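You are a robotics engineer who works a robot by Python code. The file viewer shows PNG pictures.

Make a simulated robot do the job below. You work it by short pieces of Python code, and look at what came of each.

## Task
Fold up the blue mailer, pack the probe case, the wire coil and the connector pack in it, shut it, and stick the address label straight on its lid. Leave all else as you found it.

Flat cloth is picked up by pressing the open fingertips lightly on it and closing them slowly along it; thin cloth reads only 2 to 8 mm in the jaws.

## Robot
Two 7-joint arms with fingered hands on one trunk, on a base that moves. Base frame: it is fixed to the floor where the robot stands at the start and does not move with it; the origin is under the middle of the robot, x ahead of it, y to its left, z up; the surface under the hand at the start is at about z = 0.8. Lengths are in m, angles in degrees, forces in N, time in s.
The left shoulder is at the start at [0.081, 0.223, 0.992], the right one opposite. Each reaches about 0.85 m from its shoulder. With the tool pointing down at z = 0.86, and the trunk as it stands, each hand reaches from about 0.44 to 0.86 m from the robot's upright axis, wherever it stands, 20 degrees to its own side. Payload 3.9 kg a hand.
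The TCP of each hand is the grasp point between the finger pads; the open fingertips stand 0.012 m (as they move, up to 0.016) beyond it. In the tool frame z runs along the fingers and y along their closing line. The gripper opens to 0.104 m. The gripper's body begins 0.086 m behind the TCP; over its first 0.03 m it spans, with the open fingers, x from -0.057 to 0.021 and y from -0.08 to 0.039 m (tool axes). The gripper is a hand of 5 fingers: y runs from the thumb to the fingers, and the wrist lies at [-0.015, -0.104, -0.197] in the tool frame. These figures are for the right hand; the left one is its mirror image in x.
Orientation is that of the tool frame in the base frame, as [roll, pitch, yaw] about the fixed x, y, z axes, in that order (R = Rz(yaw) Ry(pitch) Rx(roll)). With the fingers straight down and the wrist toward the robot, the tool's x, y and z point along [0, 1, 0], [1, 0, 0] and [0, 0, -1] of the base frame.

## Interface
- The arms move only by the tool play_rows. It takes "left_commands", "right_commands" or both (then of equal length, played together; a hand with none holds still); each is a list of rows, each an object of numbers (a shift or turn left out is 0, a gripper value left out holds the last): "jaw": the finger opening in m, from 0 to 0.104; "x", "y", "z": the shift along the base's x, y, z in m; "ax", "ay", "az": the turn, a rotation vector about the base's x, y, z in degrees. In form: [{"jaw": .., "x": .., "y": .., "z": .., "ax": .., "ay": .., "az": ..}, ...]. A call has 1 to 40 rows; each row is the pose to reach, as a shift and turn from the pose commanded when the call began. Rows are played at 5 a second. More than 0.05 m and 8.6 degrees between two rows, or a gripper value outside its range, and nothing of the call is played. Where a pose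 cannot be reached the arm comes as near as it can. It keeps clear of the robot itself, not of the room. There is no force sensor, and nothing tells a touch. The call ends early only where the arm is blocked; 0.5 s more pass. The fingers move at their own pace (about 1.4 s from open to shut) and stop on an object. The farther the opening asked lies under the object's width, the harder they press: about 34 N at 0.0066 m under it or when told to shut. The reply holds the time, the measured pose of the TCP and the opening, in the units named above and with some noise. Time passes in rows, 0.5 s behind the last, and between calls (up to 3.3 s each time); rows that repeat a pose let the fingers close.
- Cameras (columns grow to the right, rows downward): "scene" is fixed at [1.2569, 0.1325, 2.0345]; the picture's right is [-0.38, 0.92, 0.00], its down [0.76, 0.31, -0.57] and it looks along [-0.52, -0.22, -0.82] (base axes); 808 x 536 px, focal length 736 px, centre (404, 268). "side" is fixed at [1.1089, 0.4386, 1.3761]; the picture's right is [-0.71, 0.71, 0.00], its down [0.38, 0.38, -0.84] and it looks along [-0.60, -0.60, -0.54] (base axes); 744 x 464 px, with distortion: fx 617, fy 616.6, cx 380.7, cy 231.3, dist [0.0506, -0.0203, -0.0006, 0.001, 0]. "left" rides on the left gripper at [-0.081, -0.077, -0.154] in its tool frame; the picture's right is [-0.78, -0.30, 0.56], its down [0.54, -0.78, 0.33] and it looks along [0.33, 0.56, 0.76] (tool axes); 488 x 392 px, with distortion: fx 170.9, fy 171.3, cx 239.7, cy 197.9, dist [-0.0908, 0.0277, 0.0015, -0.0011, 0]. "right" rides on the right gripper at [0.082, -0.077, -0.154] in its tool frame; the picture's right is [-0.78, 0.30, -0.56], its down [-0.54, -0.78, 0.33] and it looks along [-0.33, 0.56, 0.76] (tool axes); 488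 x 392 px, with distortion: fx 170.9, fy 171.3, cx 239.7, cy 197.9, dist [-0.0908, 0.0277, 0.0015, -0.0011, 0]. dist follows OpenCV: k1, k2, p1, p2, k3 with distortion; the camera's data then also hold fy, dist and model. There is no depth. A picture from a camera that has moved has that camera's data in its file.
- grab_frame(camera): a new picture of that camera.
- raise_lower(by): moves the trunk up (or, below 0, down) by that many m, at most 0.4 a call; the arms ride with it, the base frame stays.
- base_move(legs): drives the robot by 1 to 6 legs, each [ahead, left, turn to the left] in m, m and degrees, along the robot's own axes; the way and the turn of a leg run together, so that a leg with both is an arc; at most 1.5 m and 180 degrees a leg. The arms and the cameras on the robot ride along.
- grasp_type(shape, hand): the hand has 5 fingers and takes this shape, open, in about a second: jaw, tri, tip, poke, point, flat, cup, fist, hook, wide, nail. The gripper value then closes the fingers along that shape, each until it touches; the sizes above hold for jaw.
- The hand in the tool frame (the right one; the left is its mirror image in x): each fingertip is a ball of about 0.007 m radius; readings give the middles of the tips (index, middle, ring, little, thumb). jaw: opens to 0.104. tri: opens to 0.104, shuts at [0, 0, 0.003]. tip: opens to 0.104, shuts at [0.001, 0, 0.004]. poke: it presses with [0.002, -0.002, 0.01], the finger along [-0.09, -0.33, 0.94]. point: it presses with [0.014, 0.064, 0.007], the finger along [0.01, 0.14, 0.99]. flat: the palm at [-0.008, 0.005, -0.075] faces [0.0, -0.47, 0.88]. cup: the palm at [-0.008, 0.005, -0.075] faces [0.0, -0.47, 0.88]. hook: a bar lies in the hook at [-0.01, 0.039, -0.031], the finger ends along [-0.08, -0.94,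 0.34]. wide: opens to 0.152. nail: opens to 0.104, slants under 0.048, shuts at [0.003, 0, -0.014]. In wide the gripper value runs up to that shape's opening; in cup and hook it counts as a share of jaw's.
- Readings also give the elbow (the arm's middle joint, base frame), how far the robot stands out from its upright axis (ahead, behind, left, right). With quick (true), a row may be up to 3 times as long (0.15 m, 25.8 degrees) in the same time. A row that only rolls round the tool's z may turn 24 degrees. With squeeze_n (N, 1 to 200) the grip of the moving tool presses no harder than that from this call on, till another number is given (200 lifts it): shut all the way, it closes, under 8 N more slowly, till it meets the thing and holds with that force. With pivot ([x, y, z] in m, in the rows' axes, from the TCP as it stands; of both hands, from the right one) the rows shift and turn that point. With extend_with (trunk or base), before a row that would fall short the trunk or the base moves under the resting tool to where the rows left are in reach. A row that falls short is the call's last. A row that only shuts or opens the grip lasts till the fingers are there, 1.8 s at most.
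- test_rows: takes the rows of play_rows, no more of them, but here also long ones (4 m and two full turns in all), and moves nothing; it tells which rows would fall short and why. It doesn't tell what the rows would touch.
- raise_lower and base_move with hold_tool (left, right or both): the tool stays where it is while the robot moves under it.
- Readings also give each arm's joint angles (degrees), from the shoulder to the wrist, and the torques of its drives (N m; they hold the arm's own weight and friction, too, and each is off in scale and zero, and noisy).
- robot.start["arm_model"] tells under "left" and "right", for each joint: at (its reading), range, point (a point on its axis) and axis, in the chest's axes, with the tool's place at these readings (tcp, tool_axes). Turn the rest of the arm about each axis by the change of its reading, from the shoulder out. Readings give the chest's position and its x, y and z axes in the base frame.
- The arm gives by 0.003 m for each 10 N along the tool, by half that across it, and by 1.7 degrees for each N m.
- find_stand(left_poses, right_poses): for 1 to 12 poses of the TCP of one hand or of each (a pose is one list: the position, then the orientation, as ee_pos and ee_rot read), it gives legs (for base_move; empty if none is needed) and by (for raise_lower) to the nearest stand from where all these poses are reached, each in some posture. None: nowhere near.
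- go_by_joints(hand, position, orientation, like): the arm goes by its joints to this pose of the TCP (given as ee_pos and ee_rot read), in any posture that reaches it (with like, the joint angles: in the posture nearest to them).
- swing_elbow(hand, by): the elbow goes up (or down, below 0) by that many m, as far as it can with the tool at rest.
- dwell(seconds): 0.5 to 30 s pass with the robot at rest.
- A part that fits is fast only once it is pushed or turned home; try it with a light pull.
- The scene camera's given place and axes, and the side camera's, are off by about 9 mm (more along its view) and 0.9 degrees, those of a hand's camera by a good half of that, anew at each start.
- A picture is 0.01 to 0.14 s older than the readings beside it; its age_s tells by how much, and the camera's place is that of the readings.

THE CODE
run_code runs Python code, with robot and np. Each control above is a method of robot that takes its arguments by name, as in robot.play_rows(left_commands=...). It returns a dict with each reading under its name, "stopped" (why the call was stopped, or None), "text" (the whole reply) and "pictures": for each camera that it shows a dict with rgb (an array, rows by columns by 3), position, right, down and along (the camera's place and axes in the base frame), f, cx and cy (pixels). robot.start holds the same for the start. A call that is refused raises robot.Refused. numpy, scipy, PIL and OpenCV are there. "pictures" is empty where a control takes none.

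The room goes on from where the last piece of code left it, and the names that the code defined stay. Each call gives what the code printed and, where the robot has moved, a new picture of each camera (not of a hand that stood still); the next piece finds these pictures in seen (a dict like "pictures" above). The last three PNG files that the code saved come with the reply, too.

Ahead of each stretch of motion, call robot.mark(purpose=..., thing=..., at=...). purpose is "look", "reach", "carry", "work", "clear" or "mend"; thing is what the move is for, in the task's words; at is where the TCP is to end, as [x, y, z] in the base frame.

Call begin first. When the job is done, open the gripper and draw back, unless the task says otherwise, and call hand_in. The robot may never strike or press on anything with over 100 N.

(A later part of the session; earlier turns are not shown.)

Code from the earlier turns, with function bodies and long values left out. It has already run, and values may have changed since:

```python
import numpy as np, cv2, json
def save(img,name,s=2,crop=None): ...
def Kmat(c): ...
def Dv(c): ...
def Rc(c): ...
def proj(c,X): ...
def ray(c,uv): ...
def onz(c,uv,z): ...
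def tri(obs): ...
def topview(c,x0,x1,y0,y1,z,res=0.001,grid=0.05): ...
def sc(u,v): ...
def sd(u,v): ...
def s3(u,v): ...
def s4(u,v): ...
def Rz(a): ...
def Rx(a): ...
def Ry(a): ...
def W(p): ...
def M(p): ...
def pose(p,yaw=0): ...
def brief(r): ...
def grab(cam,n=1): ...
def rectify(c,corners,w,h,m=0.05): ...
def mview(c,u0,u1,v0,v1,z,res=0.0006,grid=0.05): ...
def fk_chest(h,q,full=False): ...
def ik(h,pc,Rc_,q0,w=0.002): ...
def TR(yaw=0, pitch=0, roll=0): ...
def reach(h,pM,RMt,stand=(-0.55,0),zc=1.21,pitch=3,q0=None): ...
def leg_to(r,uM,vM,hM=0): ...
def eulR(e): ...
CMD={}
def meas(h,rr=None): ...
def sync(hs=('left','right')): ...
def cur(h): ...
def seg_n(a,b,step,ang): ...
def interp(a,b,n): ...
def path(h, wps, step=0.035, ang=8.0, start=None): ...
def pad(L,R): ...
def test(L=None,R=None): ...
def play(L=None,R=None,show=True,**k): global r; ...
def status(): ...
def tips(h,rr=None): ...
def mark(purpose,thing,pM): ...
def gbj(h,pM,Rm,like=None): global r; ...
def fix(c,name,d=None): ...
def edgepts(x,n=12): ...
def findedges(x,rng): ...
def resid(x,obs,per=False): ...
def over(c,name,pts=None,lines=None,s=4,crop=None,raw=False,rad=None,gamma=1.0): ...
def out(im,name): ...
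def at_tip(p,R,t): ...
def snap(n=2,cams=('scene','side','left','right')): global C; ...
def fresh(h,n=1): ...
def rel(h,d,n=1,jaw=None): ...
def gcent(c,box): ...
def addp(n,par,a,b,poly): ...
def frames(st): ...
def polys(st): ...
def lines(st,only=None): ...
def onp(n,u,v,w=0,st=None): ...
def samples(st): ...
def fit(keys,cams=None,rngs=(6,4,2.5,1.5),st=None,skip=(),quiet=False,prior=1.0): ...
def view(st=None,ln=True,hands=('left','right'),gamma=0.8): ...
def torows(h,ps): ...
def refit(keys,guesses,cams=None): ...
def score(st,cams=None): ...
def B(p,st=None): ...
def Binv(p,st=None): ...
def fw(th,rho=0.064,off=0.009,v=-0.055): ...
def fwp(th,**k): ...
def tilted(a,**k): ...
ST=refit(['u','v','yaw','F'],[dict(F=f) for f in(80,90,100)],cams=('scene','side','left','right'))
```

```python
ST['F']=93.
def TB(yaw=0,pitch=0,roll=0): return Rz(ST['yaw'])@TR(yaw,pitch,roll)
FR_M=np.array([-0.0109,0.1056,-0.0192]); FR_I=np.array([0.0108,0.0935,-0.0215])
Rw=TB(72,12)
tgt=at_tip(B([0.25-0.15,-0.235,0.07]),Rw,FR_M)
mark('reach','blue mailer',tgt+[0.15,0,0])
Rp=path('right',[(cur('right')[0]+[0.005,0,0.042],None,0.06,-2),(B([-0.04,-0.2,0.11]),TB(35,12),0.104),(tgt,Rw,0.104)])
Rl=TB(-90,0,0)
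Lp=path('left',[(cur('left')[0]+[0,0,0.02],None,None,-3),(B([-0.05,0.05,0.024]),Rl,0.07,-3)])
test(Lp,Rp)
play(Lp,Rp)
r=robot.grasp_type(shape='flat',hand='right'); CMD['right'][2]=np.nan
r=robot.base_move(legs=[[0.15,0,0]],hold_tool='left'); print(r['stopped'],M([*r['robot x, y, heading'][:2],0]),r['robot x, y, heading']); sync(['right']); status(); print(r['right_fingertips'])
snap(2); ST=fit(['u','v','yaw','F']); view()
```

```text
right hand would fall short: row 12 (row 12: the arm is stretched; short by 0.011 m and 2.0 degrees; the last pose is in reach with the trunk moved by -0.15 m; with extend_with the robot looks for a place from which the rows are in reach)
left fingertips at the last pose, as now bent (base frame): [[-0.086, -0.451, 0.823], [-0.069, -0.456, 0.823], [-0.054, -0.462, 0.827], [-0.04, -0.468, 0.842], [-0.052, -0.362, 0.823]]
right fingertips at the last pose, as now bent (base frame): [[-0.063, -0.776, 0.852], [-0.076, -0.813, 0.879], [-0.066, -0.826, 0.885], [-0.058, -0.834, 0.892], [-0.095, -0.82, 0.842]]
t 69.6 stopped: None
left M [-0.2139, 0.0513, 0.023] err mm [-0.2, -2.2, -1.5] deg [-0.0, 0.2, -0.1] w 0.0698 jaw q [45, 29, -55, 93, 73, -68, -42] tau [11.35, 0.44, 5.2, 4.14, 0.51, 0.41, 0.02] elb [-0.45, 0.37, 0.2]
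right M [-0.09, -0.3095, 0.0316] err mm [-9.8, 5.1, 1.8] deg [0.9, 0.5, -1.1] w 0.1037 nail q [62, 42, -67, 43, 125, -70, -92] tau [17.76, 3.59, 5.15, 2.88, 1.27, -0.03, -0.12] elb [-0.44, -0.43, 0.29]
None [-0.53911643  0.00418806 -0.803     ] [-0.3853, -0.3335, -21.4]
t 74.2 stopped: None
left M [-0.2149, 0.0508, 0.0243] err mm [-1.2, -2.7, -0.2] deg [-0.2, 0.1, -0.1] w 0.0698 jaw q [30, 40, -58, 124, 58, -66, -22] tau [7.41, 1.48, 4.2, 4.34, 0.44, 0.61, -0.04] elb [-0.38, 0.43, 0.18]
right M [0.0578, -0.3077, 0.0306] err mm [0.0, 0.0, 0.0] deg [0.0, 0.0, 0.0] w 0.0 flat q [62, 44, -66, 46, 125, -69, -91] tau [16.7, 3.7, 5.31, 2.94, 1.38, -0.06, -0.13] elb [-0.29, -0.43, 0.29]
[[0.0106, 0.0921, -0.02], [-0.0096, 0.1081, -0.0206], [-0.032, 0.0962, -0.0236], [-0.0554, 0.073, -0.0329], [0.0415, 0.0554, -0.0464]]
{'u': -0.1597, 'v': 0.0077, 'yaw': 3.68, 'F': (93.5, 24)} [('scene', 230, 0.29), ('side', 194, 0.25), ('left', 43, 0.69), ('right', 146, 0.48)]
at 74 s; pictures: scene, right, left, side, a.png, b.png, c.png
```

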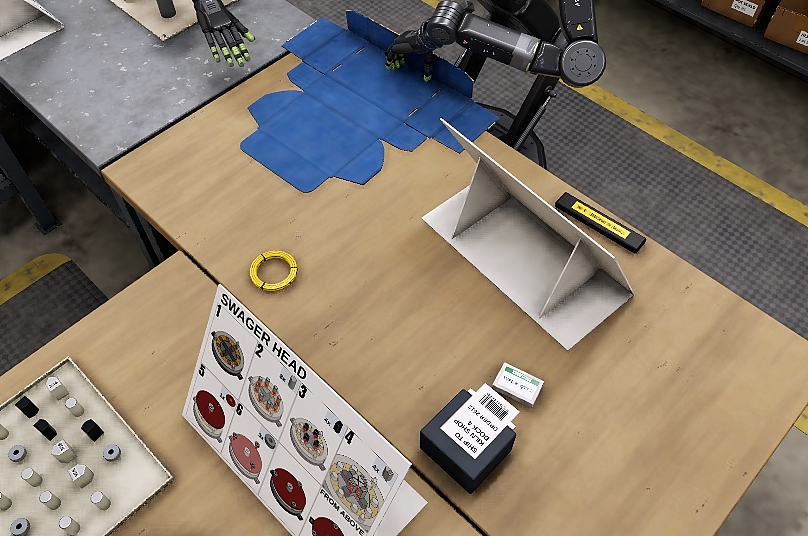

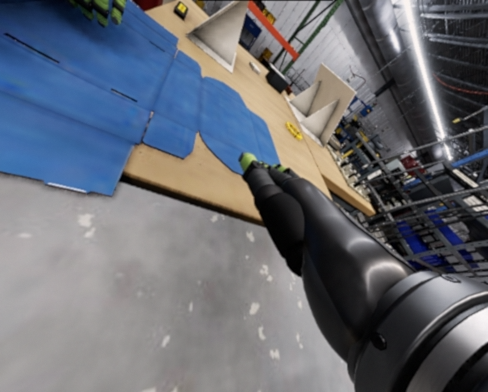

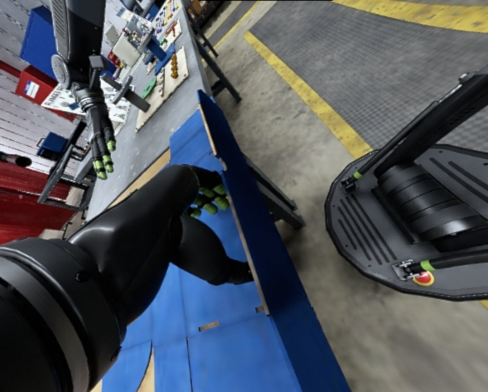

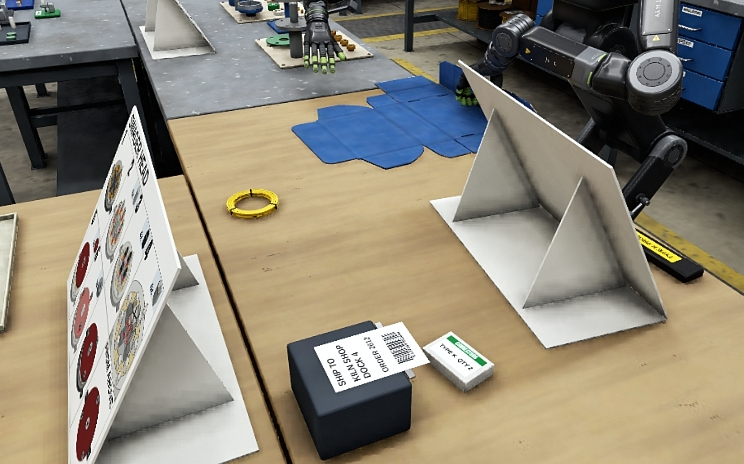

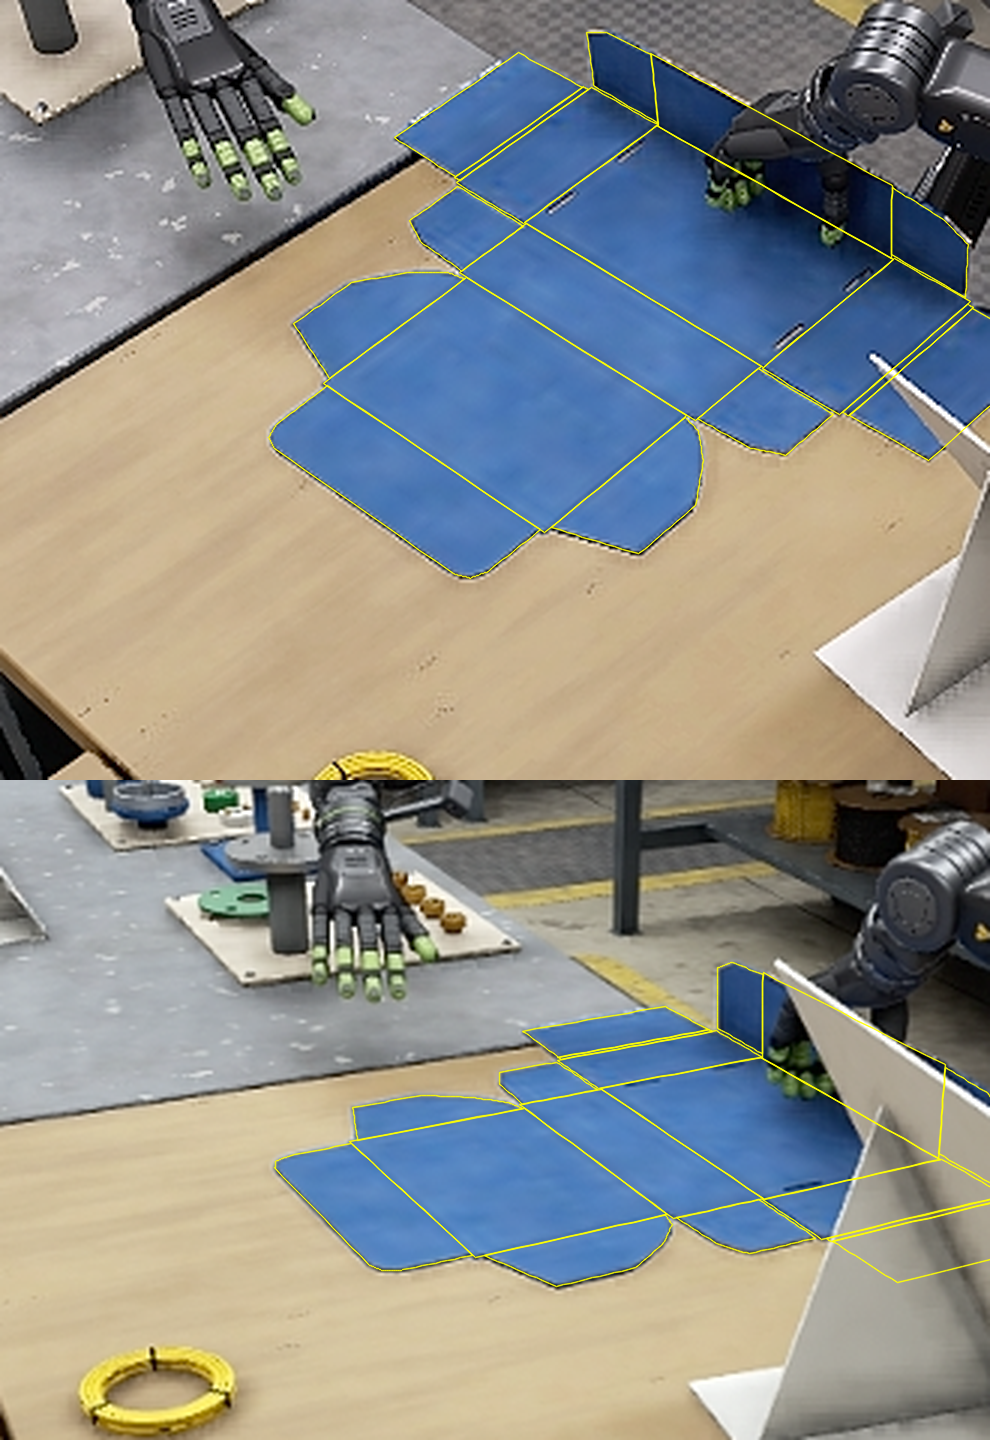

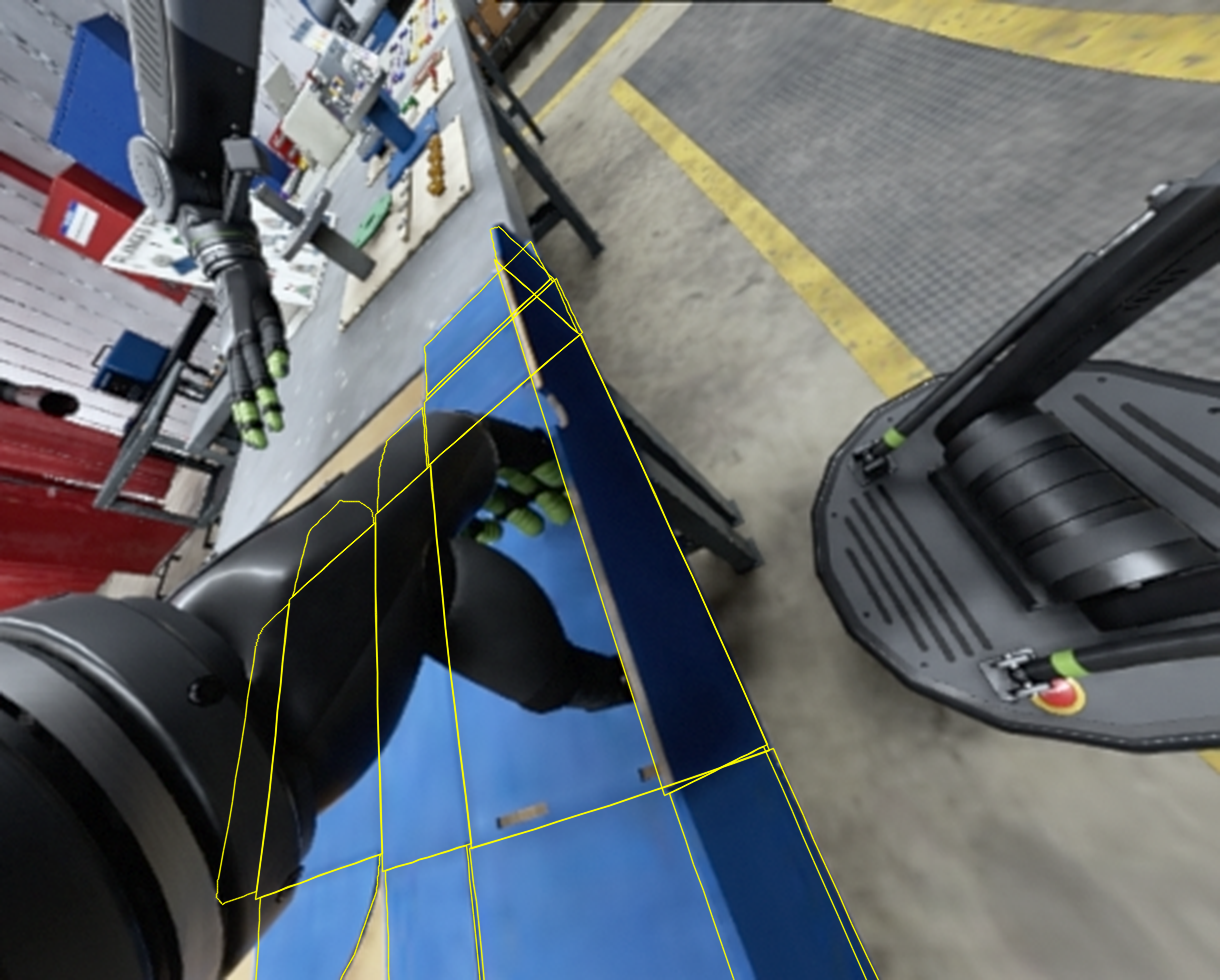

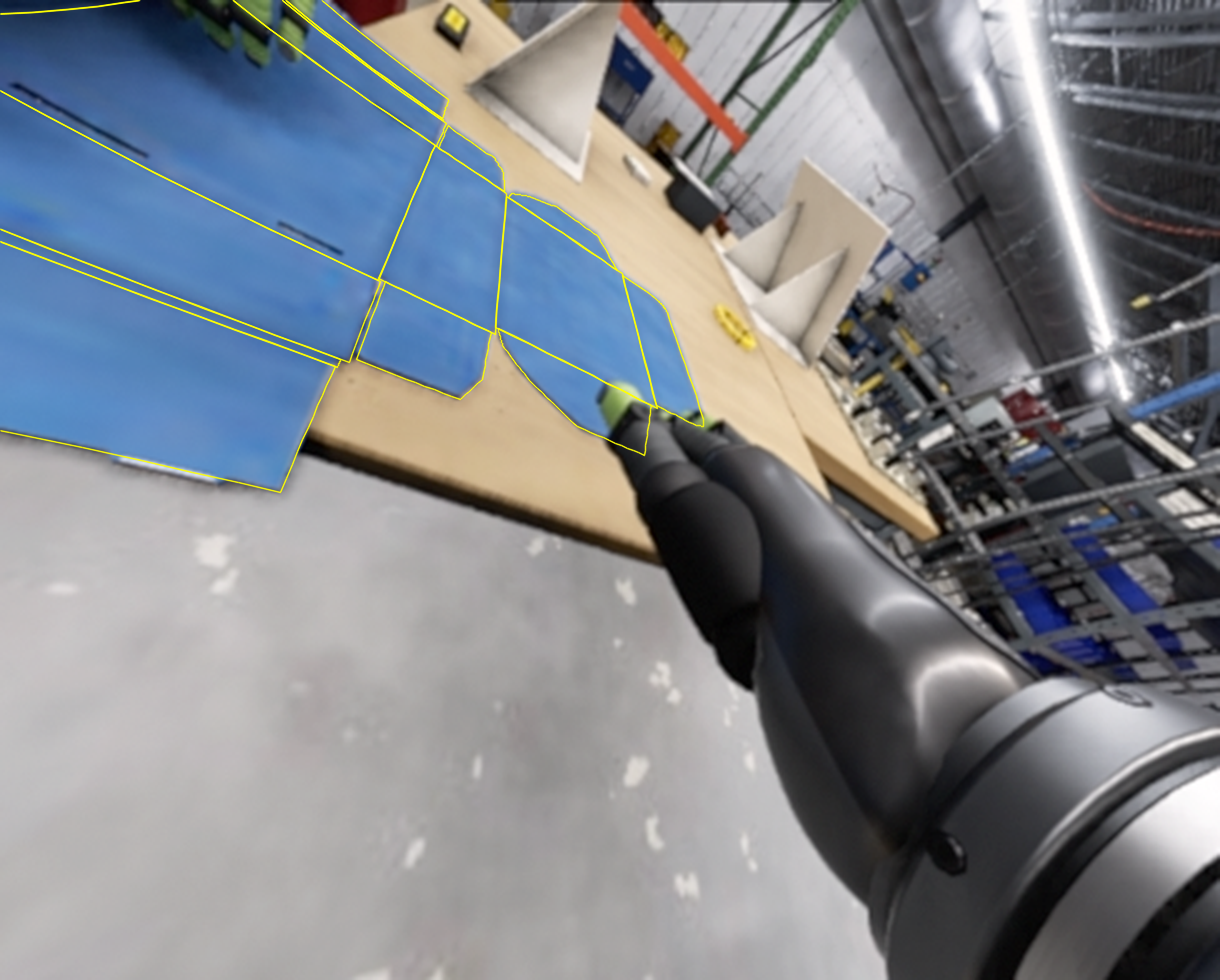

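```python
def ok(L=None,R=None):
    L,R=pad(L,R); kw={}
    n=len(L or R); idx=np.unique(np.linspace(0,n-1,min(n,40)).round().astype(int))
    if L: kw['left_commands']=torows('left',[L[i] for i in idx])
    if R: kw['right_commands']=torows('right',[R[i] for i in idx])
    t=robot.test_rows(**kw)['text']; good=t.startswith('every row')
    if not good: print(t.split('\n')[0], [l for l in t.split('\n')[1:] if 'short' in l])
    return good
def go(L=None,R=None,**k):
    if not ok(L,R): raise RuntimeError('not in reach')
    return play(L,R,**k)
sync(['left'])
EDGE=np.array([-0.2035,0,-0.002])
def lever(a,press=0.003):
    Rt=Ry(-a); return (EDGE+Rt@(B([-0.056,0.05,0.011-press])-EDGE),Rt@TB(-90,0,0),0.07)
for yw in(72,62,55):
    Rw=TB(yw,14); print(yw,ok(None,path('right',[(at_tip(B([0.25,-0.215,0.02]),Rw,FR_M),Rw),(at_tip(B([0.25,-0.16,0.02]),Rw,FR_M),Rw)])))
mark('work','blue mailer',lever(13)[0])
Lp=path('left',[lever(0,-0.003)+(-2,),lever(3,0.001)+(-1,),lever(6,0.002)+(-1,),lever(9)+(-1,),lever(13)+(-1,)])
go(Lp,None)
snap(2)
def tiltst(a,**k):
    st=dict(ST); c=EDGE+Ry(-a)@(np.array([ST['u'],ST['v'],ST['z']])-EDGE); st.update(u=c[0],z=c[2],ry=-a); st.update(k); return st
ST0=dict(ST)
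best=max(((score(tiltst(a,B=b),('scene','side','right')),a,b) for a in range(0,24,2) for b in (0,-3,-6))); print(best)
ST=fit(['u','v','z','yaw','ry','B','lid','F'],st=tiltst(best[1],B=best[2])); view()
```

```text
right hand would fall short: row 1, 2, 3 (row 1: the arm is stretched; short by 0.014 m and 1.0 degrees; another posture of the arm reaches the last pose; with extend_with the robot looks for a place from which the rows are in reach) []
72 False
62 True
55 True
t 75.8 stopped: None
left M [-0.2213, 0.0531, 0.0105] err mm [-0.5, -0.9, 5.7] deg [-0.3, -0.1, 0.0] w 0.0698 jaw q [22, 42, -59, 130, 39, -59, -22] tau [4.82, 3.75, 2.48, 3.35, -0.41, 0.42, -0.17] elb [-0.42, 0.43, 0.17]
right M [0.0559, -0.308, 0.0333] err mm [-1.9, -0.3, 2.7] deg [-0.6, -0.7, -0.4] w 0.0 flat q [61, 45, -67, 49, 125, -67, -90] tau [17.73, 3.03, 5.73, 2.83, 1.38, 0.02, -0.16] elb [-0.3, -0.44, 0.29]
(np.float64(58434.0), 4, 0)
{'u': -0.1609, 'v': 0.0069, 'z': 0.0055, 'yaw': 3.69, 'ry': -5.45, 'B': (-2.9, 1), 'lid': (0.0, 6), 'F': (89.0, 21)} [('scene', 145, 0.44), ('side', 118, 0.24), ('left', 26, 0.33), ('right', 121, 0.23)]
at 76 s; pictures: scene, left, side, a.png, b.png, c.png
```

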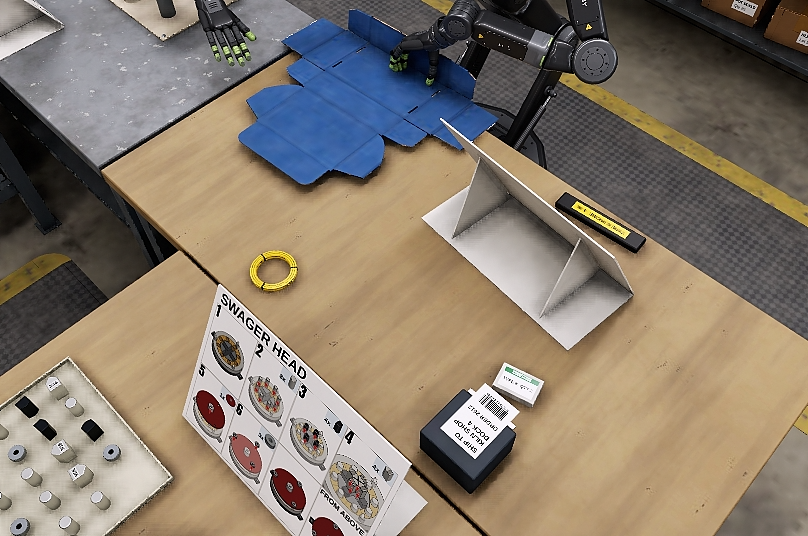

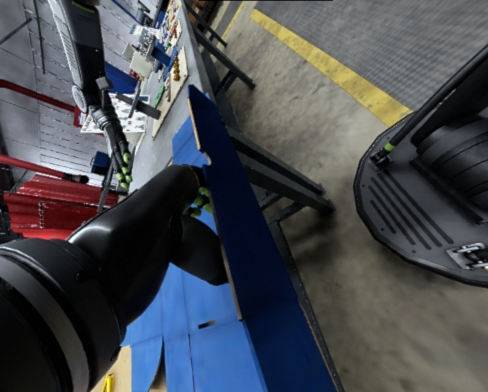

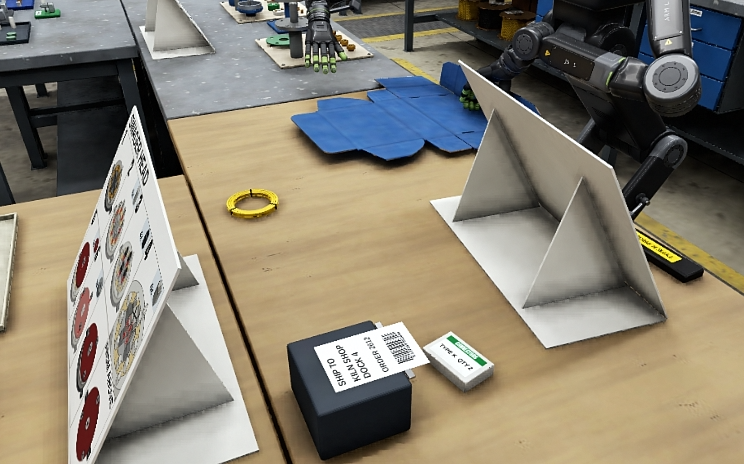

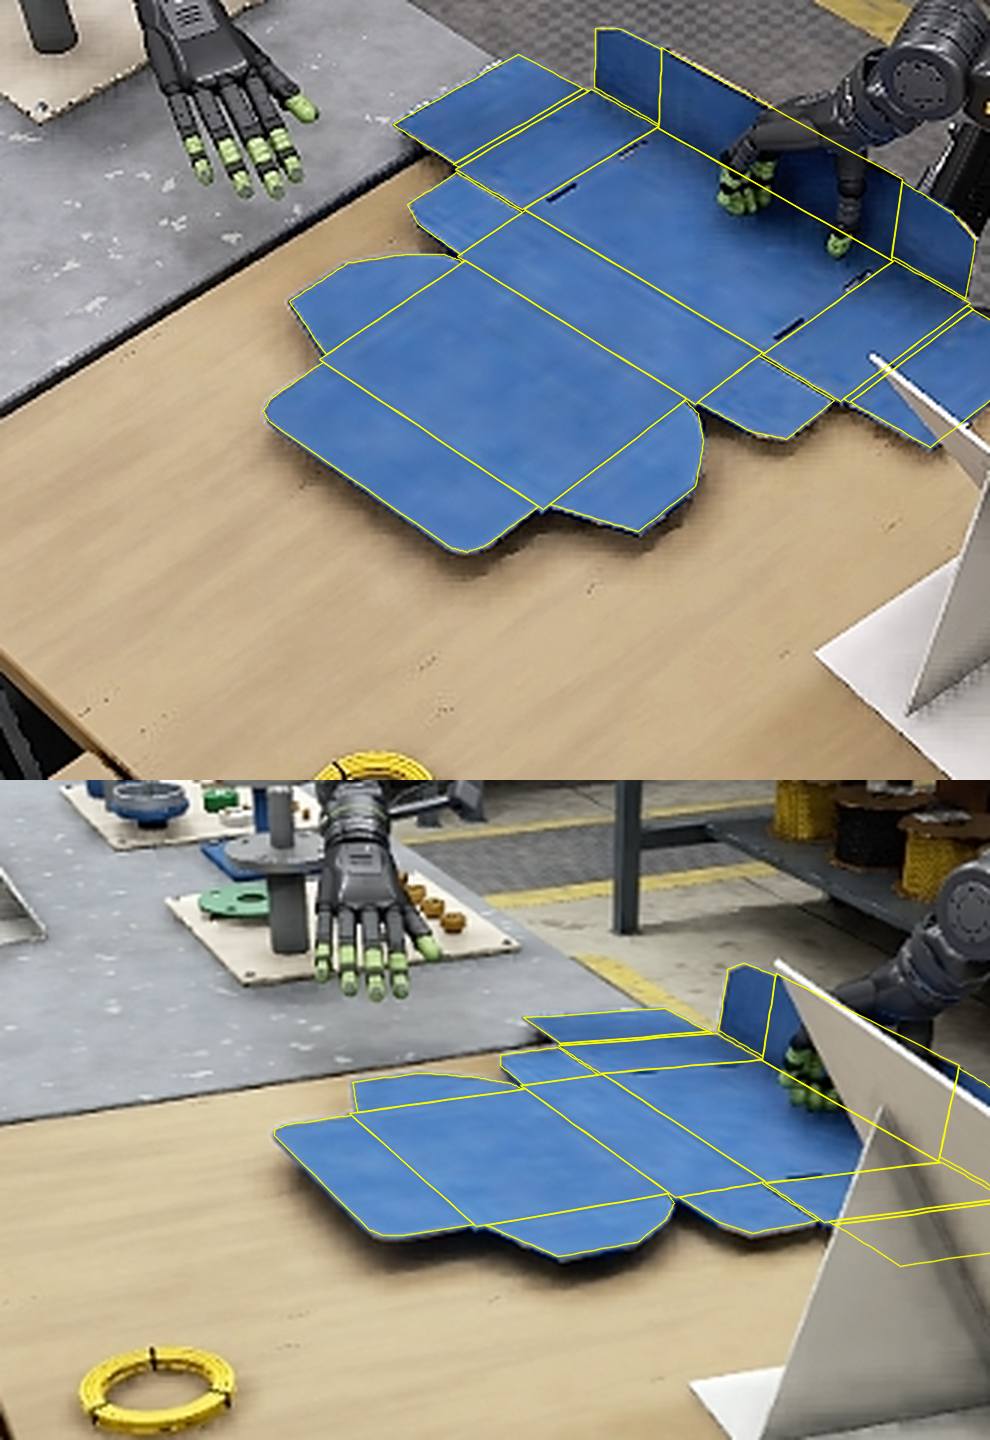

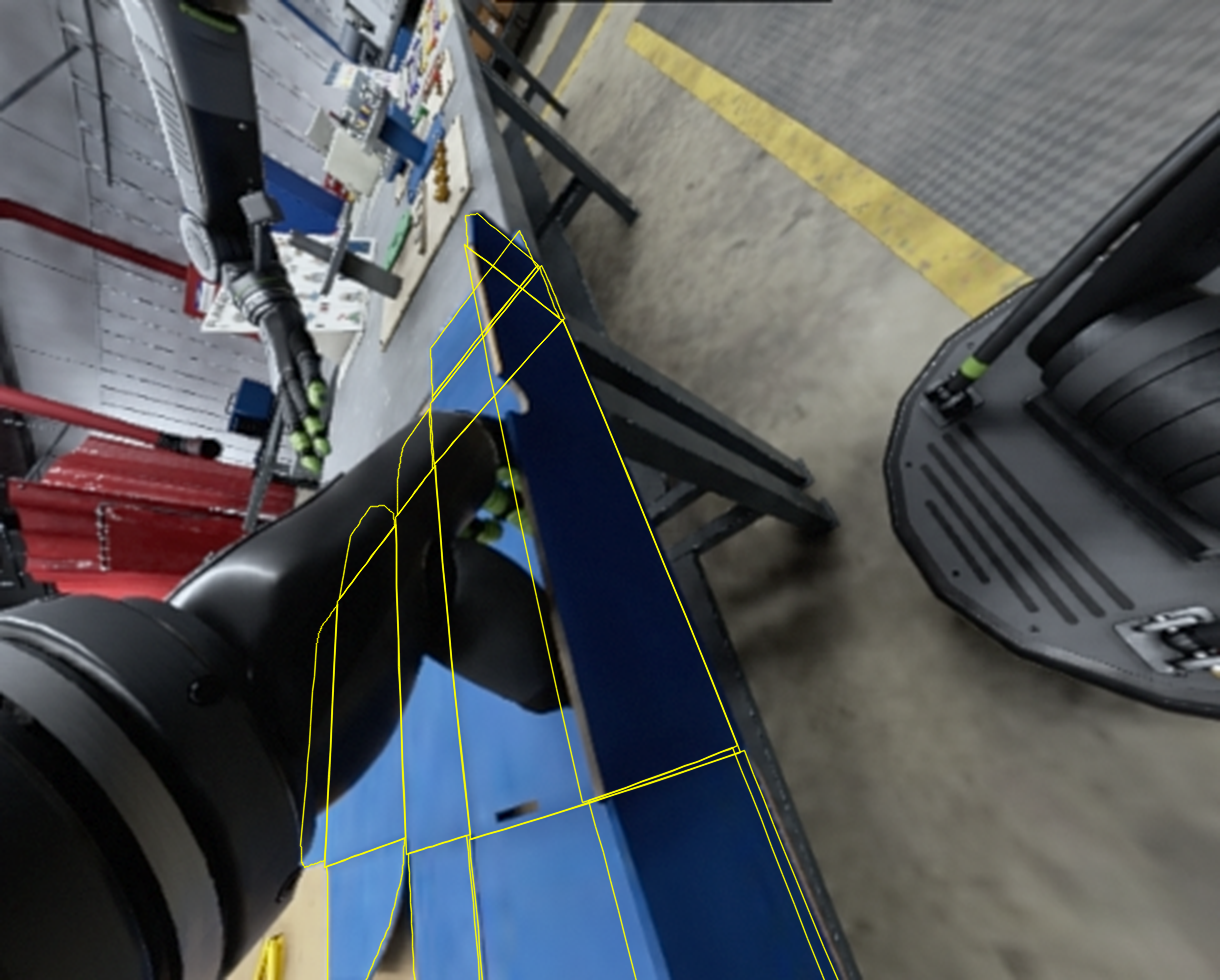

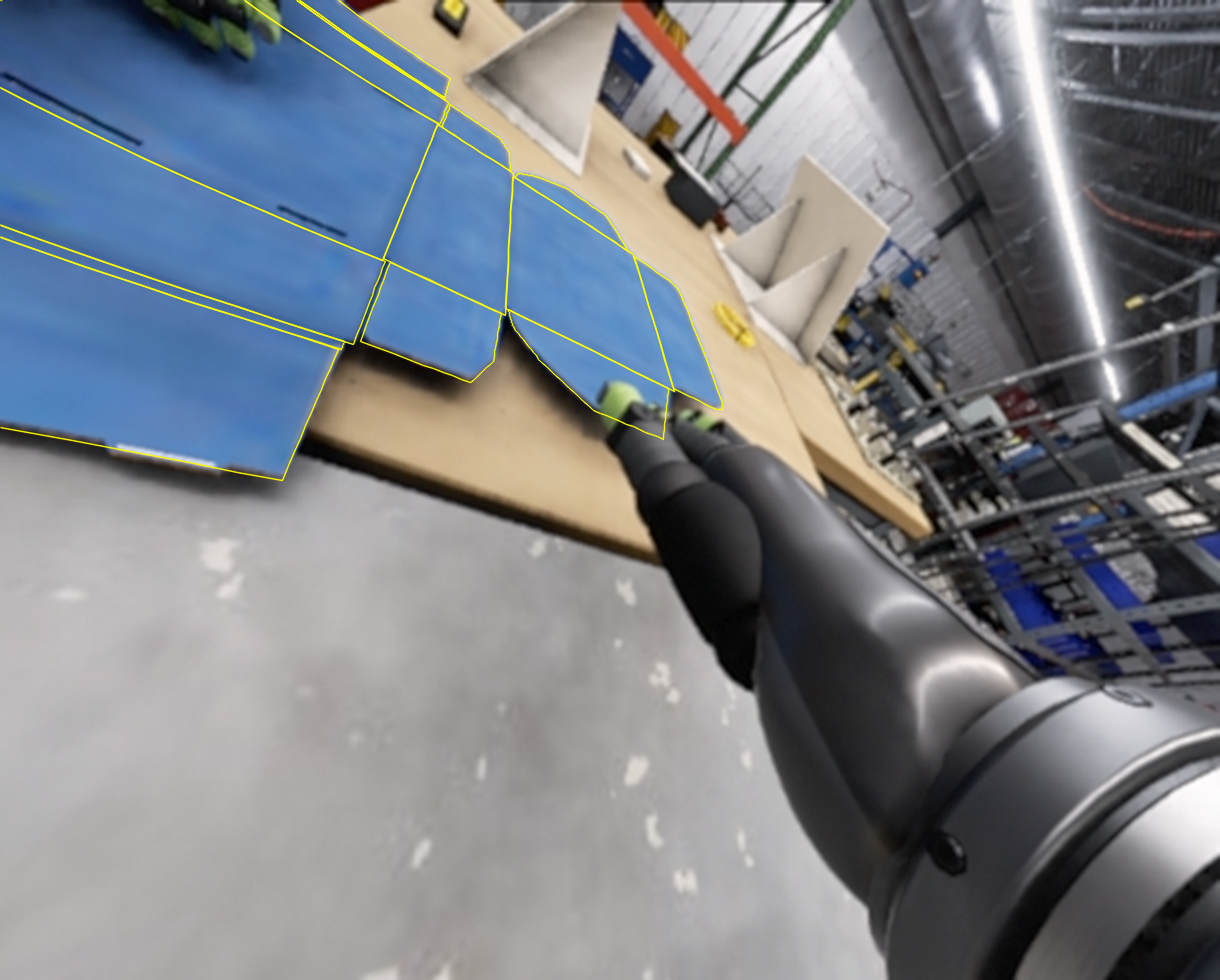

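```python
sync(['right'])
STt=dict(ST); ST=dict(ST0)
Rw=TB(62,16)
p=cur('left')[0]
Lp=path('left',[(p+[-0.002,0,-0.002],Ry(-2)@cur('left')[1],None,-2),(p+[-0.003,0,-0.0035],Ry(-3)@cur('left')[1],None,-2)])
Rp=path('right',[(at_tip(B([0.262,-0.212,0.016]),Rw,FR_M),Rw,None,-4)])
go(Lp,Rp); snap(2)
best=max(((score(tiltst(a,B=b),('scene','side','right')),a,b) for a in range(4,24,1) for b in (-3,))); print(best)
STt=fit(['u','v','z','yaw','ry','B','lid','F'],st=tiltst(best[1],B=best[2])); print(onp('Wr',0.225,-0.187,st=STt),onp('Wr',0.288,-0.187,st=STt)); print(np.round(tips('right'),3)); view(STt,hands=('right',))
```

```text
t 77.8 stopped: None
left M [-0.2238, 0.0521, 0.0092] err mm [0.0, -1.9, 7.9] deg [-0.2, -0.2, 0.3] w 0.0708 jaw q [20, 43, -59, 131, 34, -57, -22] tau [4.24, 2.97, 1.79, 3.26, 0.0, 0.11, 0.16] elb [-0.43, 0.44, 0.17]
right M [0.0671, -0.2694, -0.0298] err mm [1.3, 0.8, 1.3] deg [0.6, 0.5, -0.1] w 0.0 flat q [53, 38, -62, 44, 127, -57, -92] tau [17.25, 4.19, 5.27, 3.74, 1.29, -0.01, -0.04] elb [-0.3, -0.41, 0.25]
(np.float64(36908.0), 15, -3)
{'u': -0.1593, 'v': 0.0114, 'z': 0.0166, 'yaw': 2.96, 'ry': -15.17, 'B': (-4.0, 2), 'lid': (0.2, 3), 'F': (91.7, 20)} [('scene', 147, 0.3), ('side', 120, 0.25), ('left', 14, 0.72), ('right', 105, 0.69)]
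[ 0.06952639 -0.16401811  0.06588127] [ 0.1312084  -0.16082343  0.07829593]
[[ 0.092 -0.19   0.015]
 [ 0.116 -0.186  0.019]
 [ 0.132 -0.205  0.019]
 [ 0.143 -0.237  0.022]
 [ 0.047 -0.216  0.031]]
at 78 s; pictures: scene, right, left, side, a.png, b.png
```

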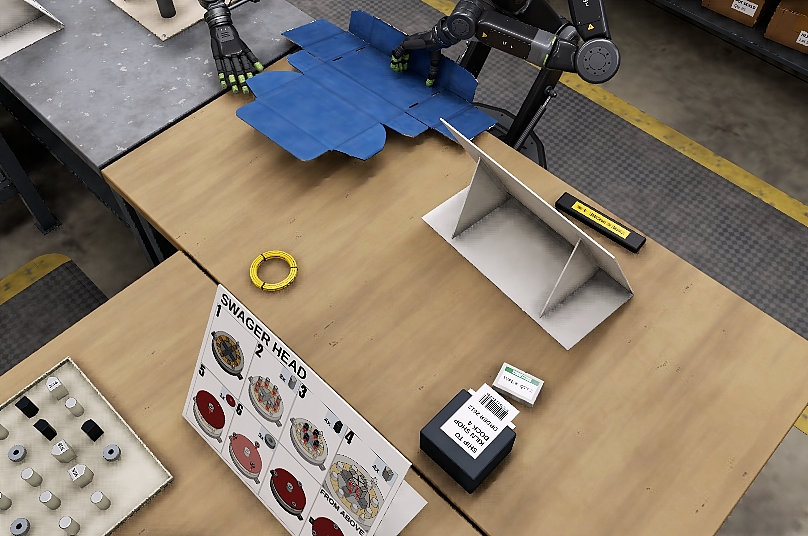

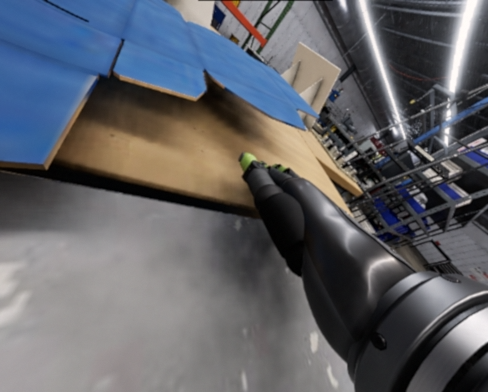

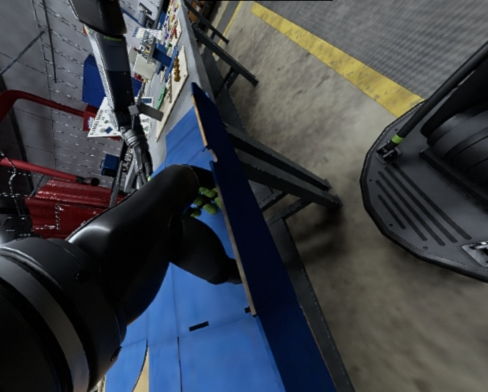

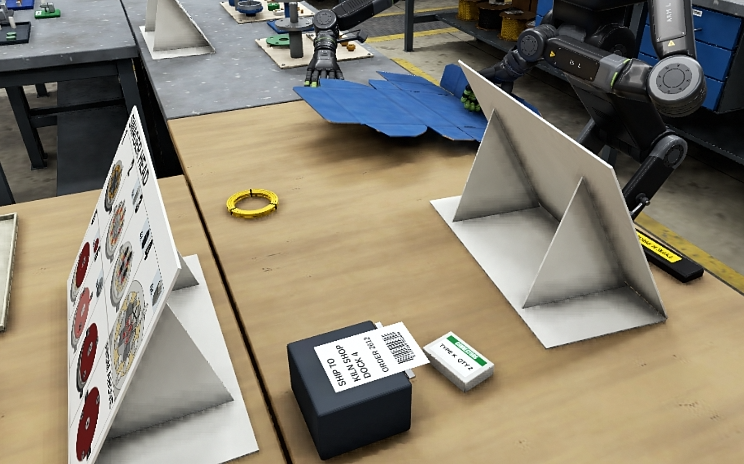

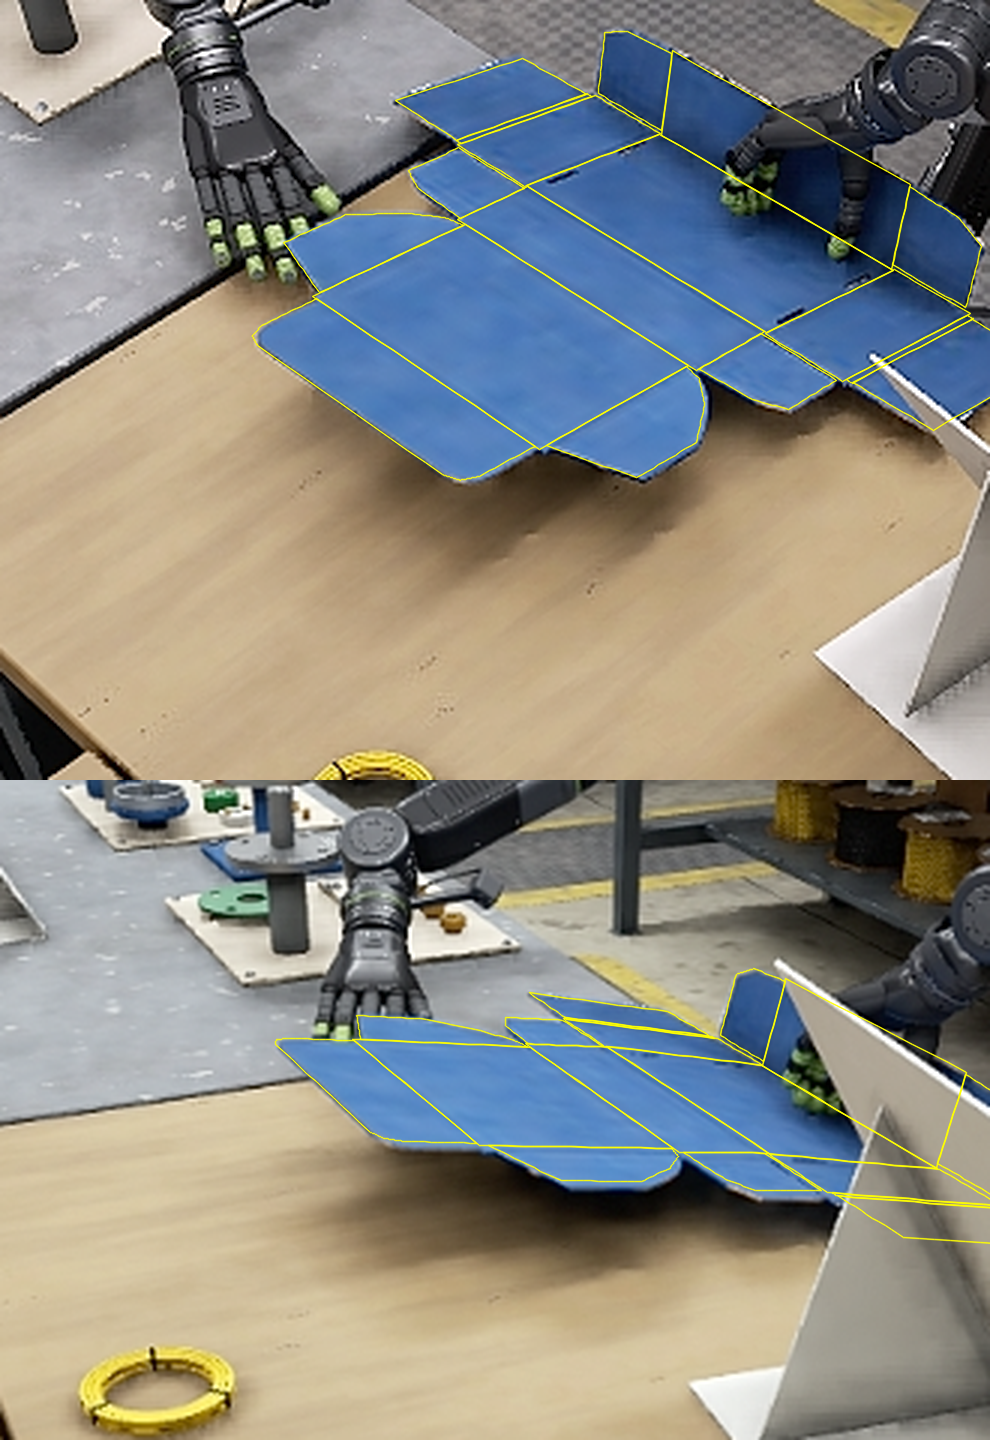

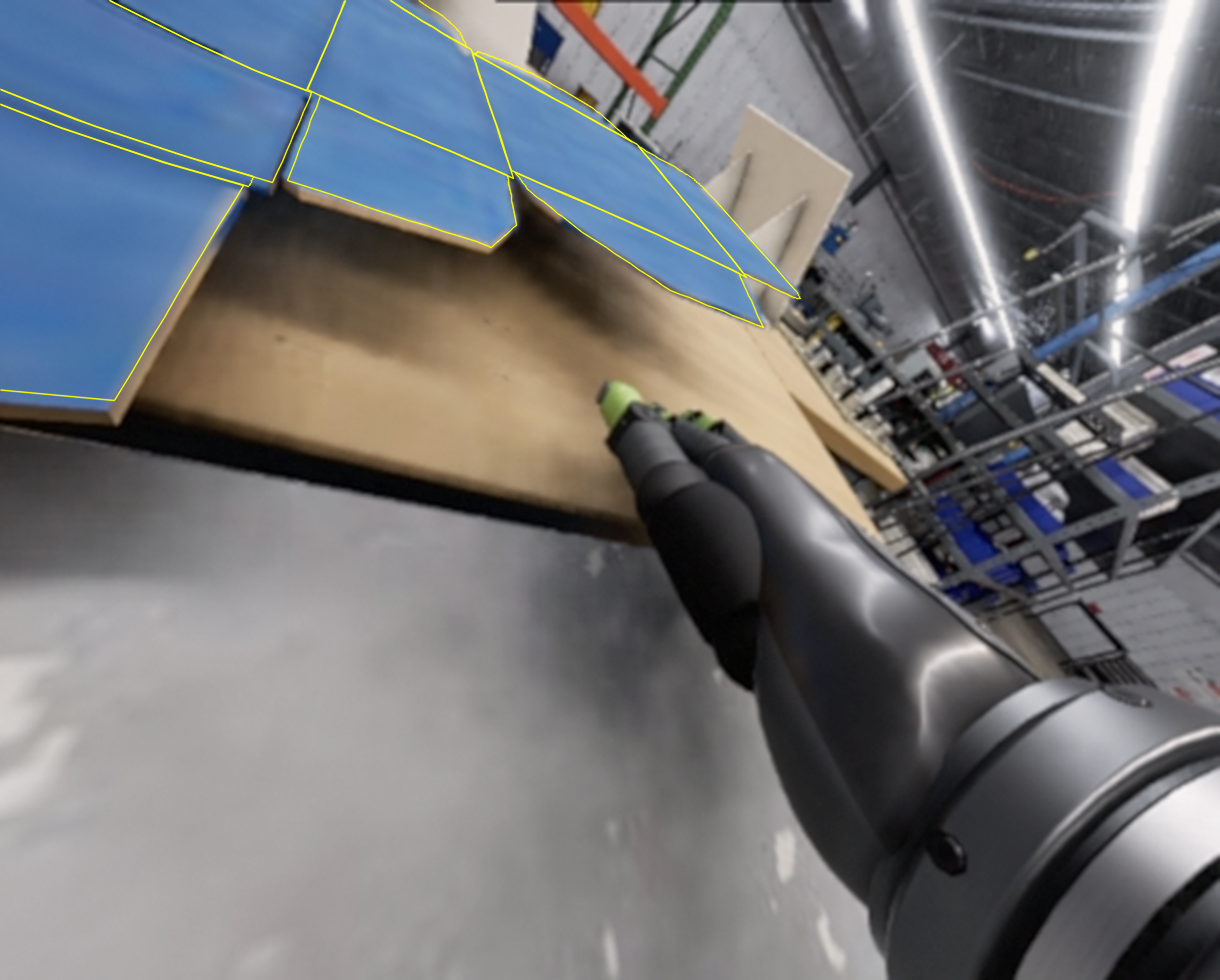

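```python
FR_I=np.array(r['right_fingertips'][0]); print(r['right_fingertips'])
def bw(th,rho=0.165,v=-0.160,off=0.010,yaw=None,pitch=14):
    t=np.radians(th); R=TB(62+28*np.clip((th-12)/45,0,1) if yaw is None else yaw,pitch)
    return (at_tip(B([0.0815+rho*np.cos(t)+off*np.sin(t),v,rho*np.sin(t)-off*np.cos(t)]),R,FR_I),R,np.nan)
mark('work','blue mailer',bw(12)[0])
Rp=path('right',[(bw(10,pitch=16)[0],bw(10,pitch=16)[1],None,-3),bw(13)+(-2,)])
go(None,Rp,show=False)
Lp=path('left',[lever(12,0.003)+(-2,),lever(6,0.0)+(-2,),lever(0,-0.008)+(-2,),(B([-0.008,0.03,0.021]),TB(-88),0.07,-2),(B([-0.006,0.03,0.005]),TB(-88),0.07,-3)])
go(Lp,None); snap(2)
ST=refit(['u','v','yaw','B','lid','Wr','F'],[dict(B=b) for b in(8,12,16)]); view()
print(ok(None,path('right',[bw(t) for t in range(15,156,10)])))
```

```text
[[0.0106, 0.0921, -0.02], [-0.0092, 0.1057, -0.0201], [-0.032, 0.0962, -0.0236], [-0.0554, 0.073, -0.0329], [0.0415, 0.0554, -0.0464]]
t 83.0 stopped: None
left M [-0.1665, 0.0362, 0.011] err mm [1.2, -1.0, 5.5] deg [-0.2, 0.1, 0.1] w 0.0682 jaw q [34, 35, -58, 114, 60, -64, -26] tau [6.25, 2.64, 1.96, 0.76, -1.04, -0.22, -0.18] elb [-0.36, 0.4, 0.18]
right M [0.0705, -0.2178, -0.0131] err mm [0.2, 0.1, 0.7] deg [-0.1, 0.0, -0.3] w 0.0 flat q [56, 39, -68, 56, 122, -49, -80] tau [18.33, 1.87, 6.47, 3.76, 1.75, -0.07, 0.01] elb [-0.3, -0.41, 0.26]
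{'u': -0.1682, 'v': 0.0155, 'yaw': 0.99, 'B': (13.3, 1), 'lid': (2.5, 4), 'Wr': (18.1, 57), 'F': (87.6, 48)} [('scene', 154, 0.27), ('side', 128, 0.37), ('left', 86, 0.63), ('right', 111, 0.25)]
True
at 83 s; pictures: scene, right, left, side, a.png, b.png, c.png
```

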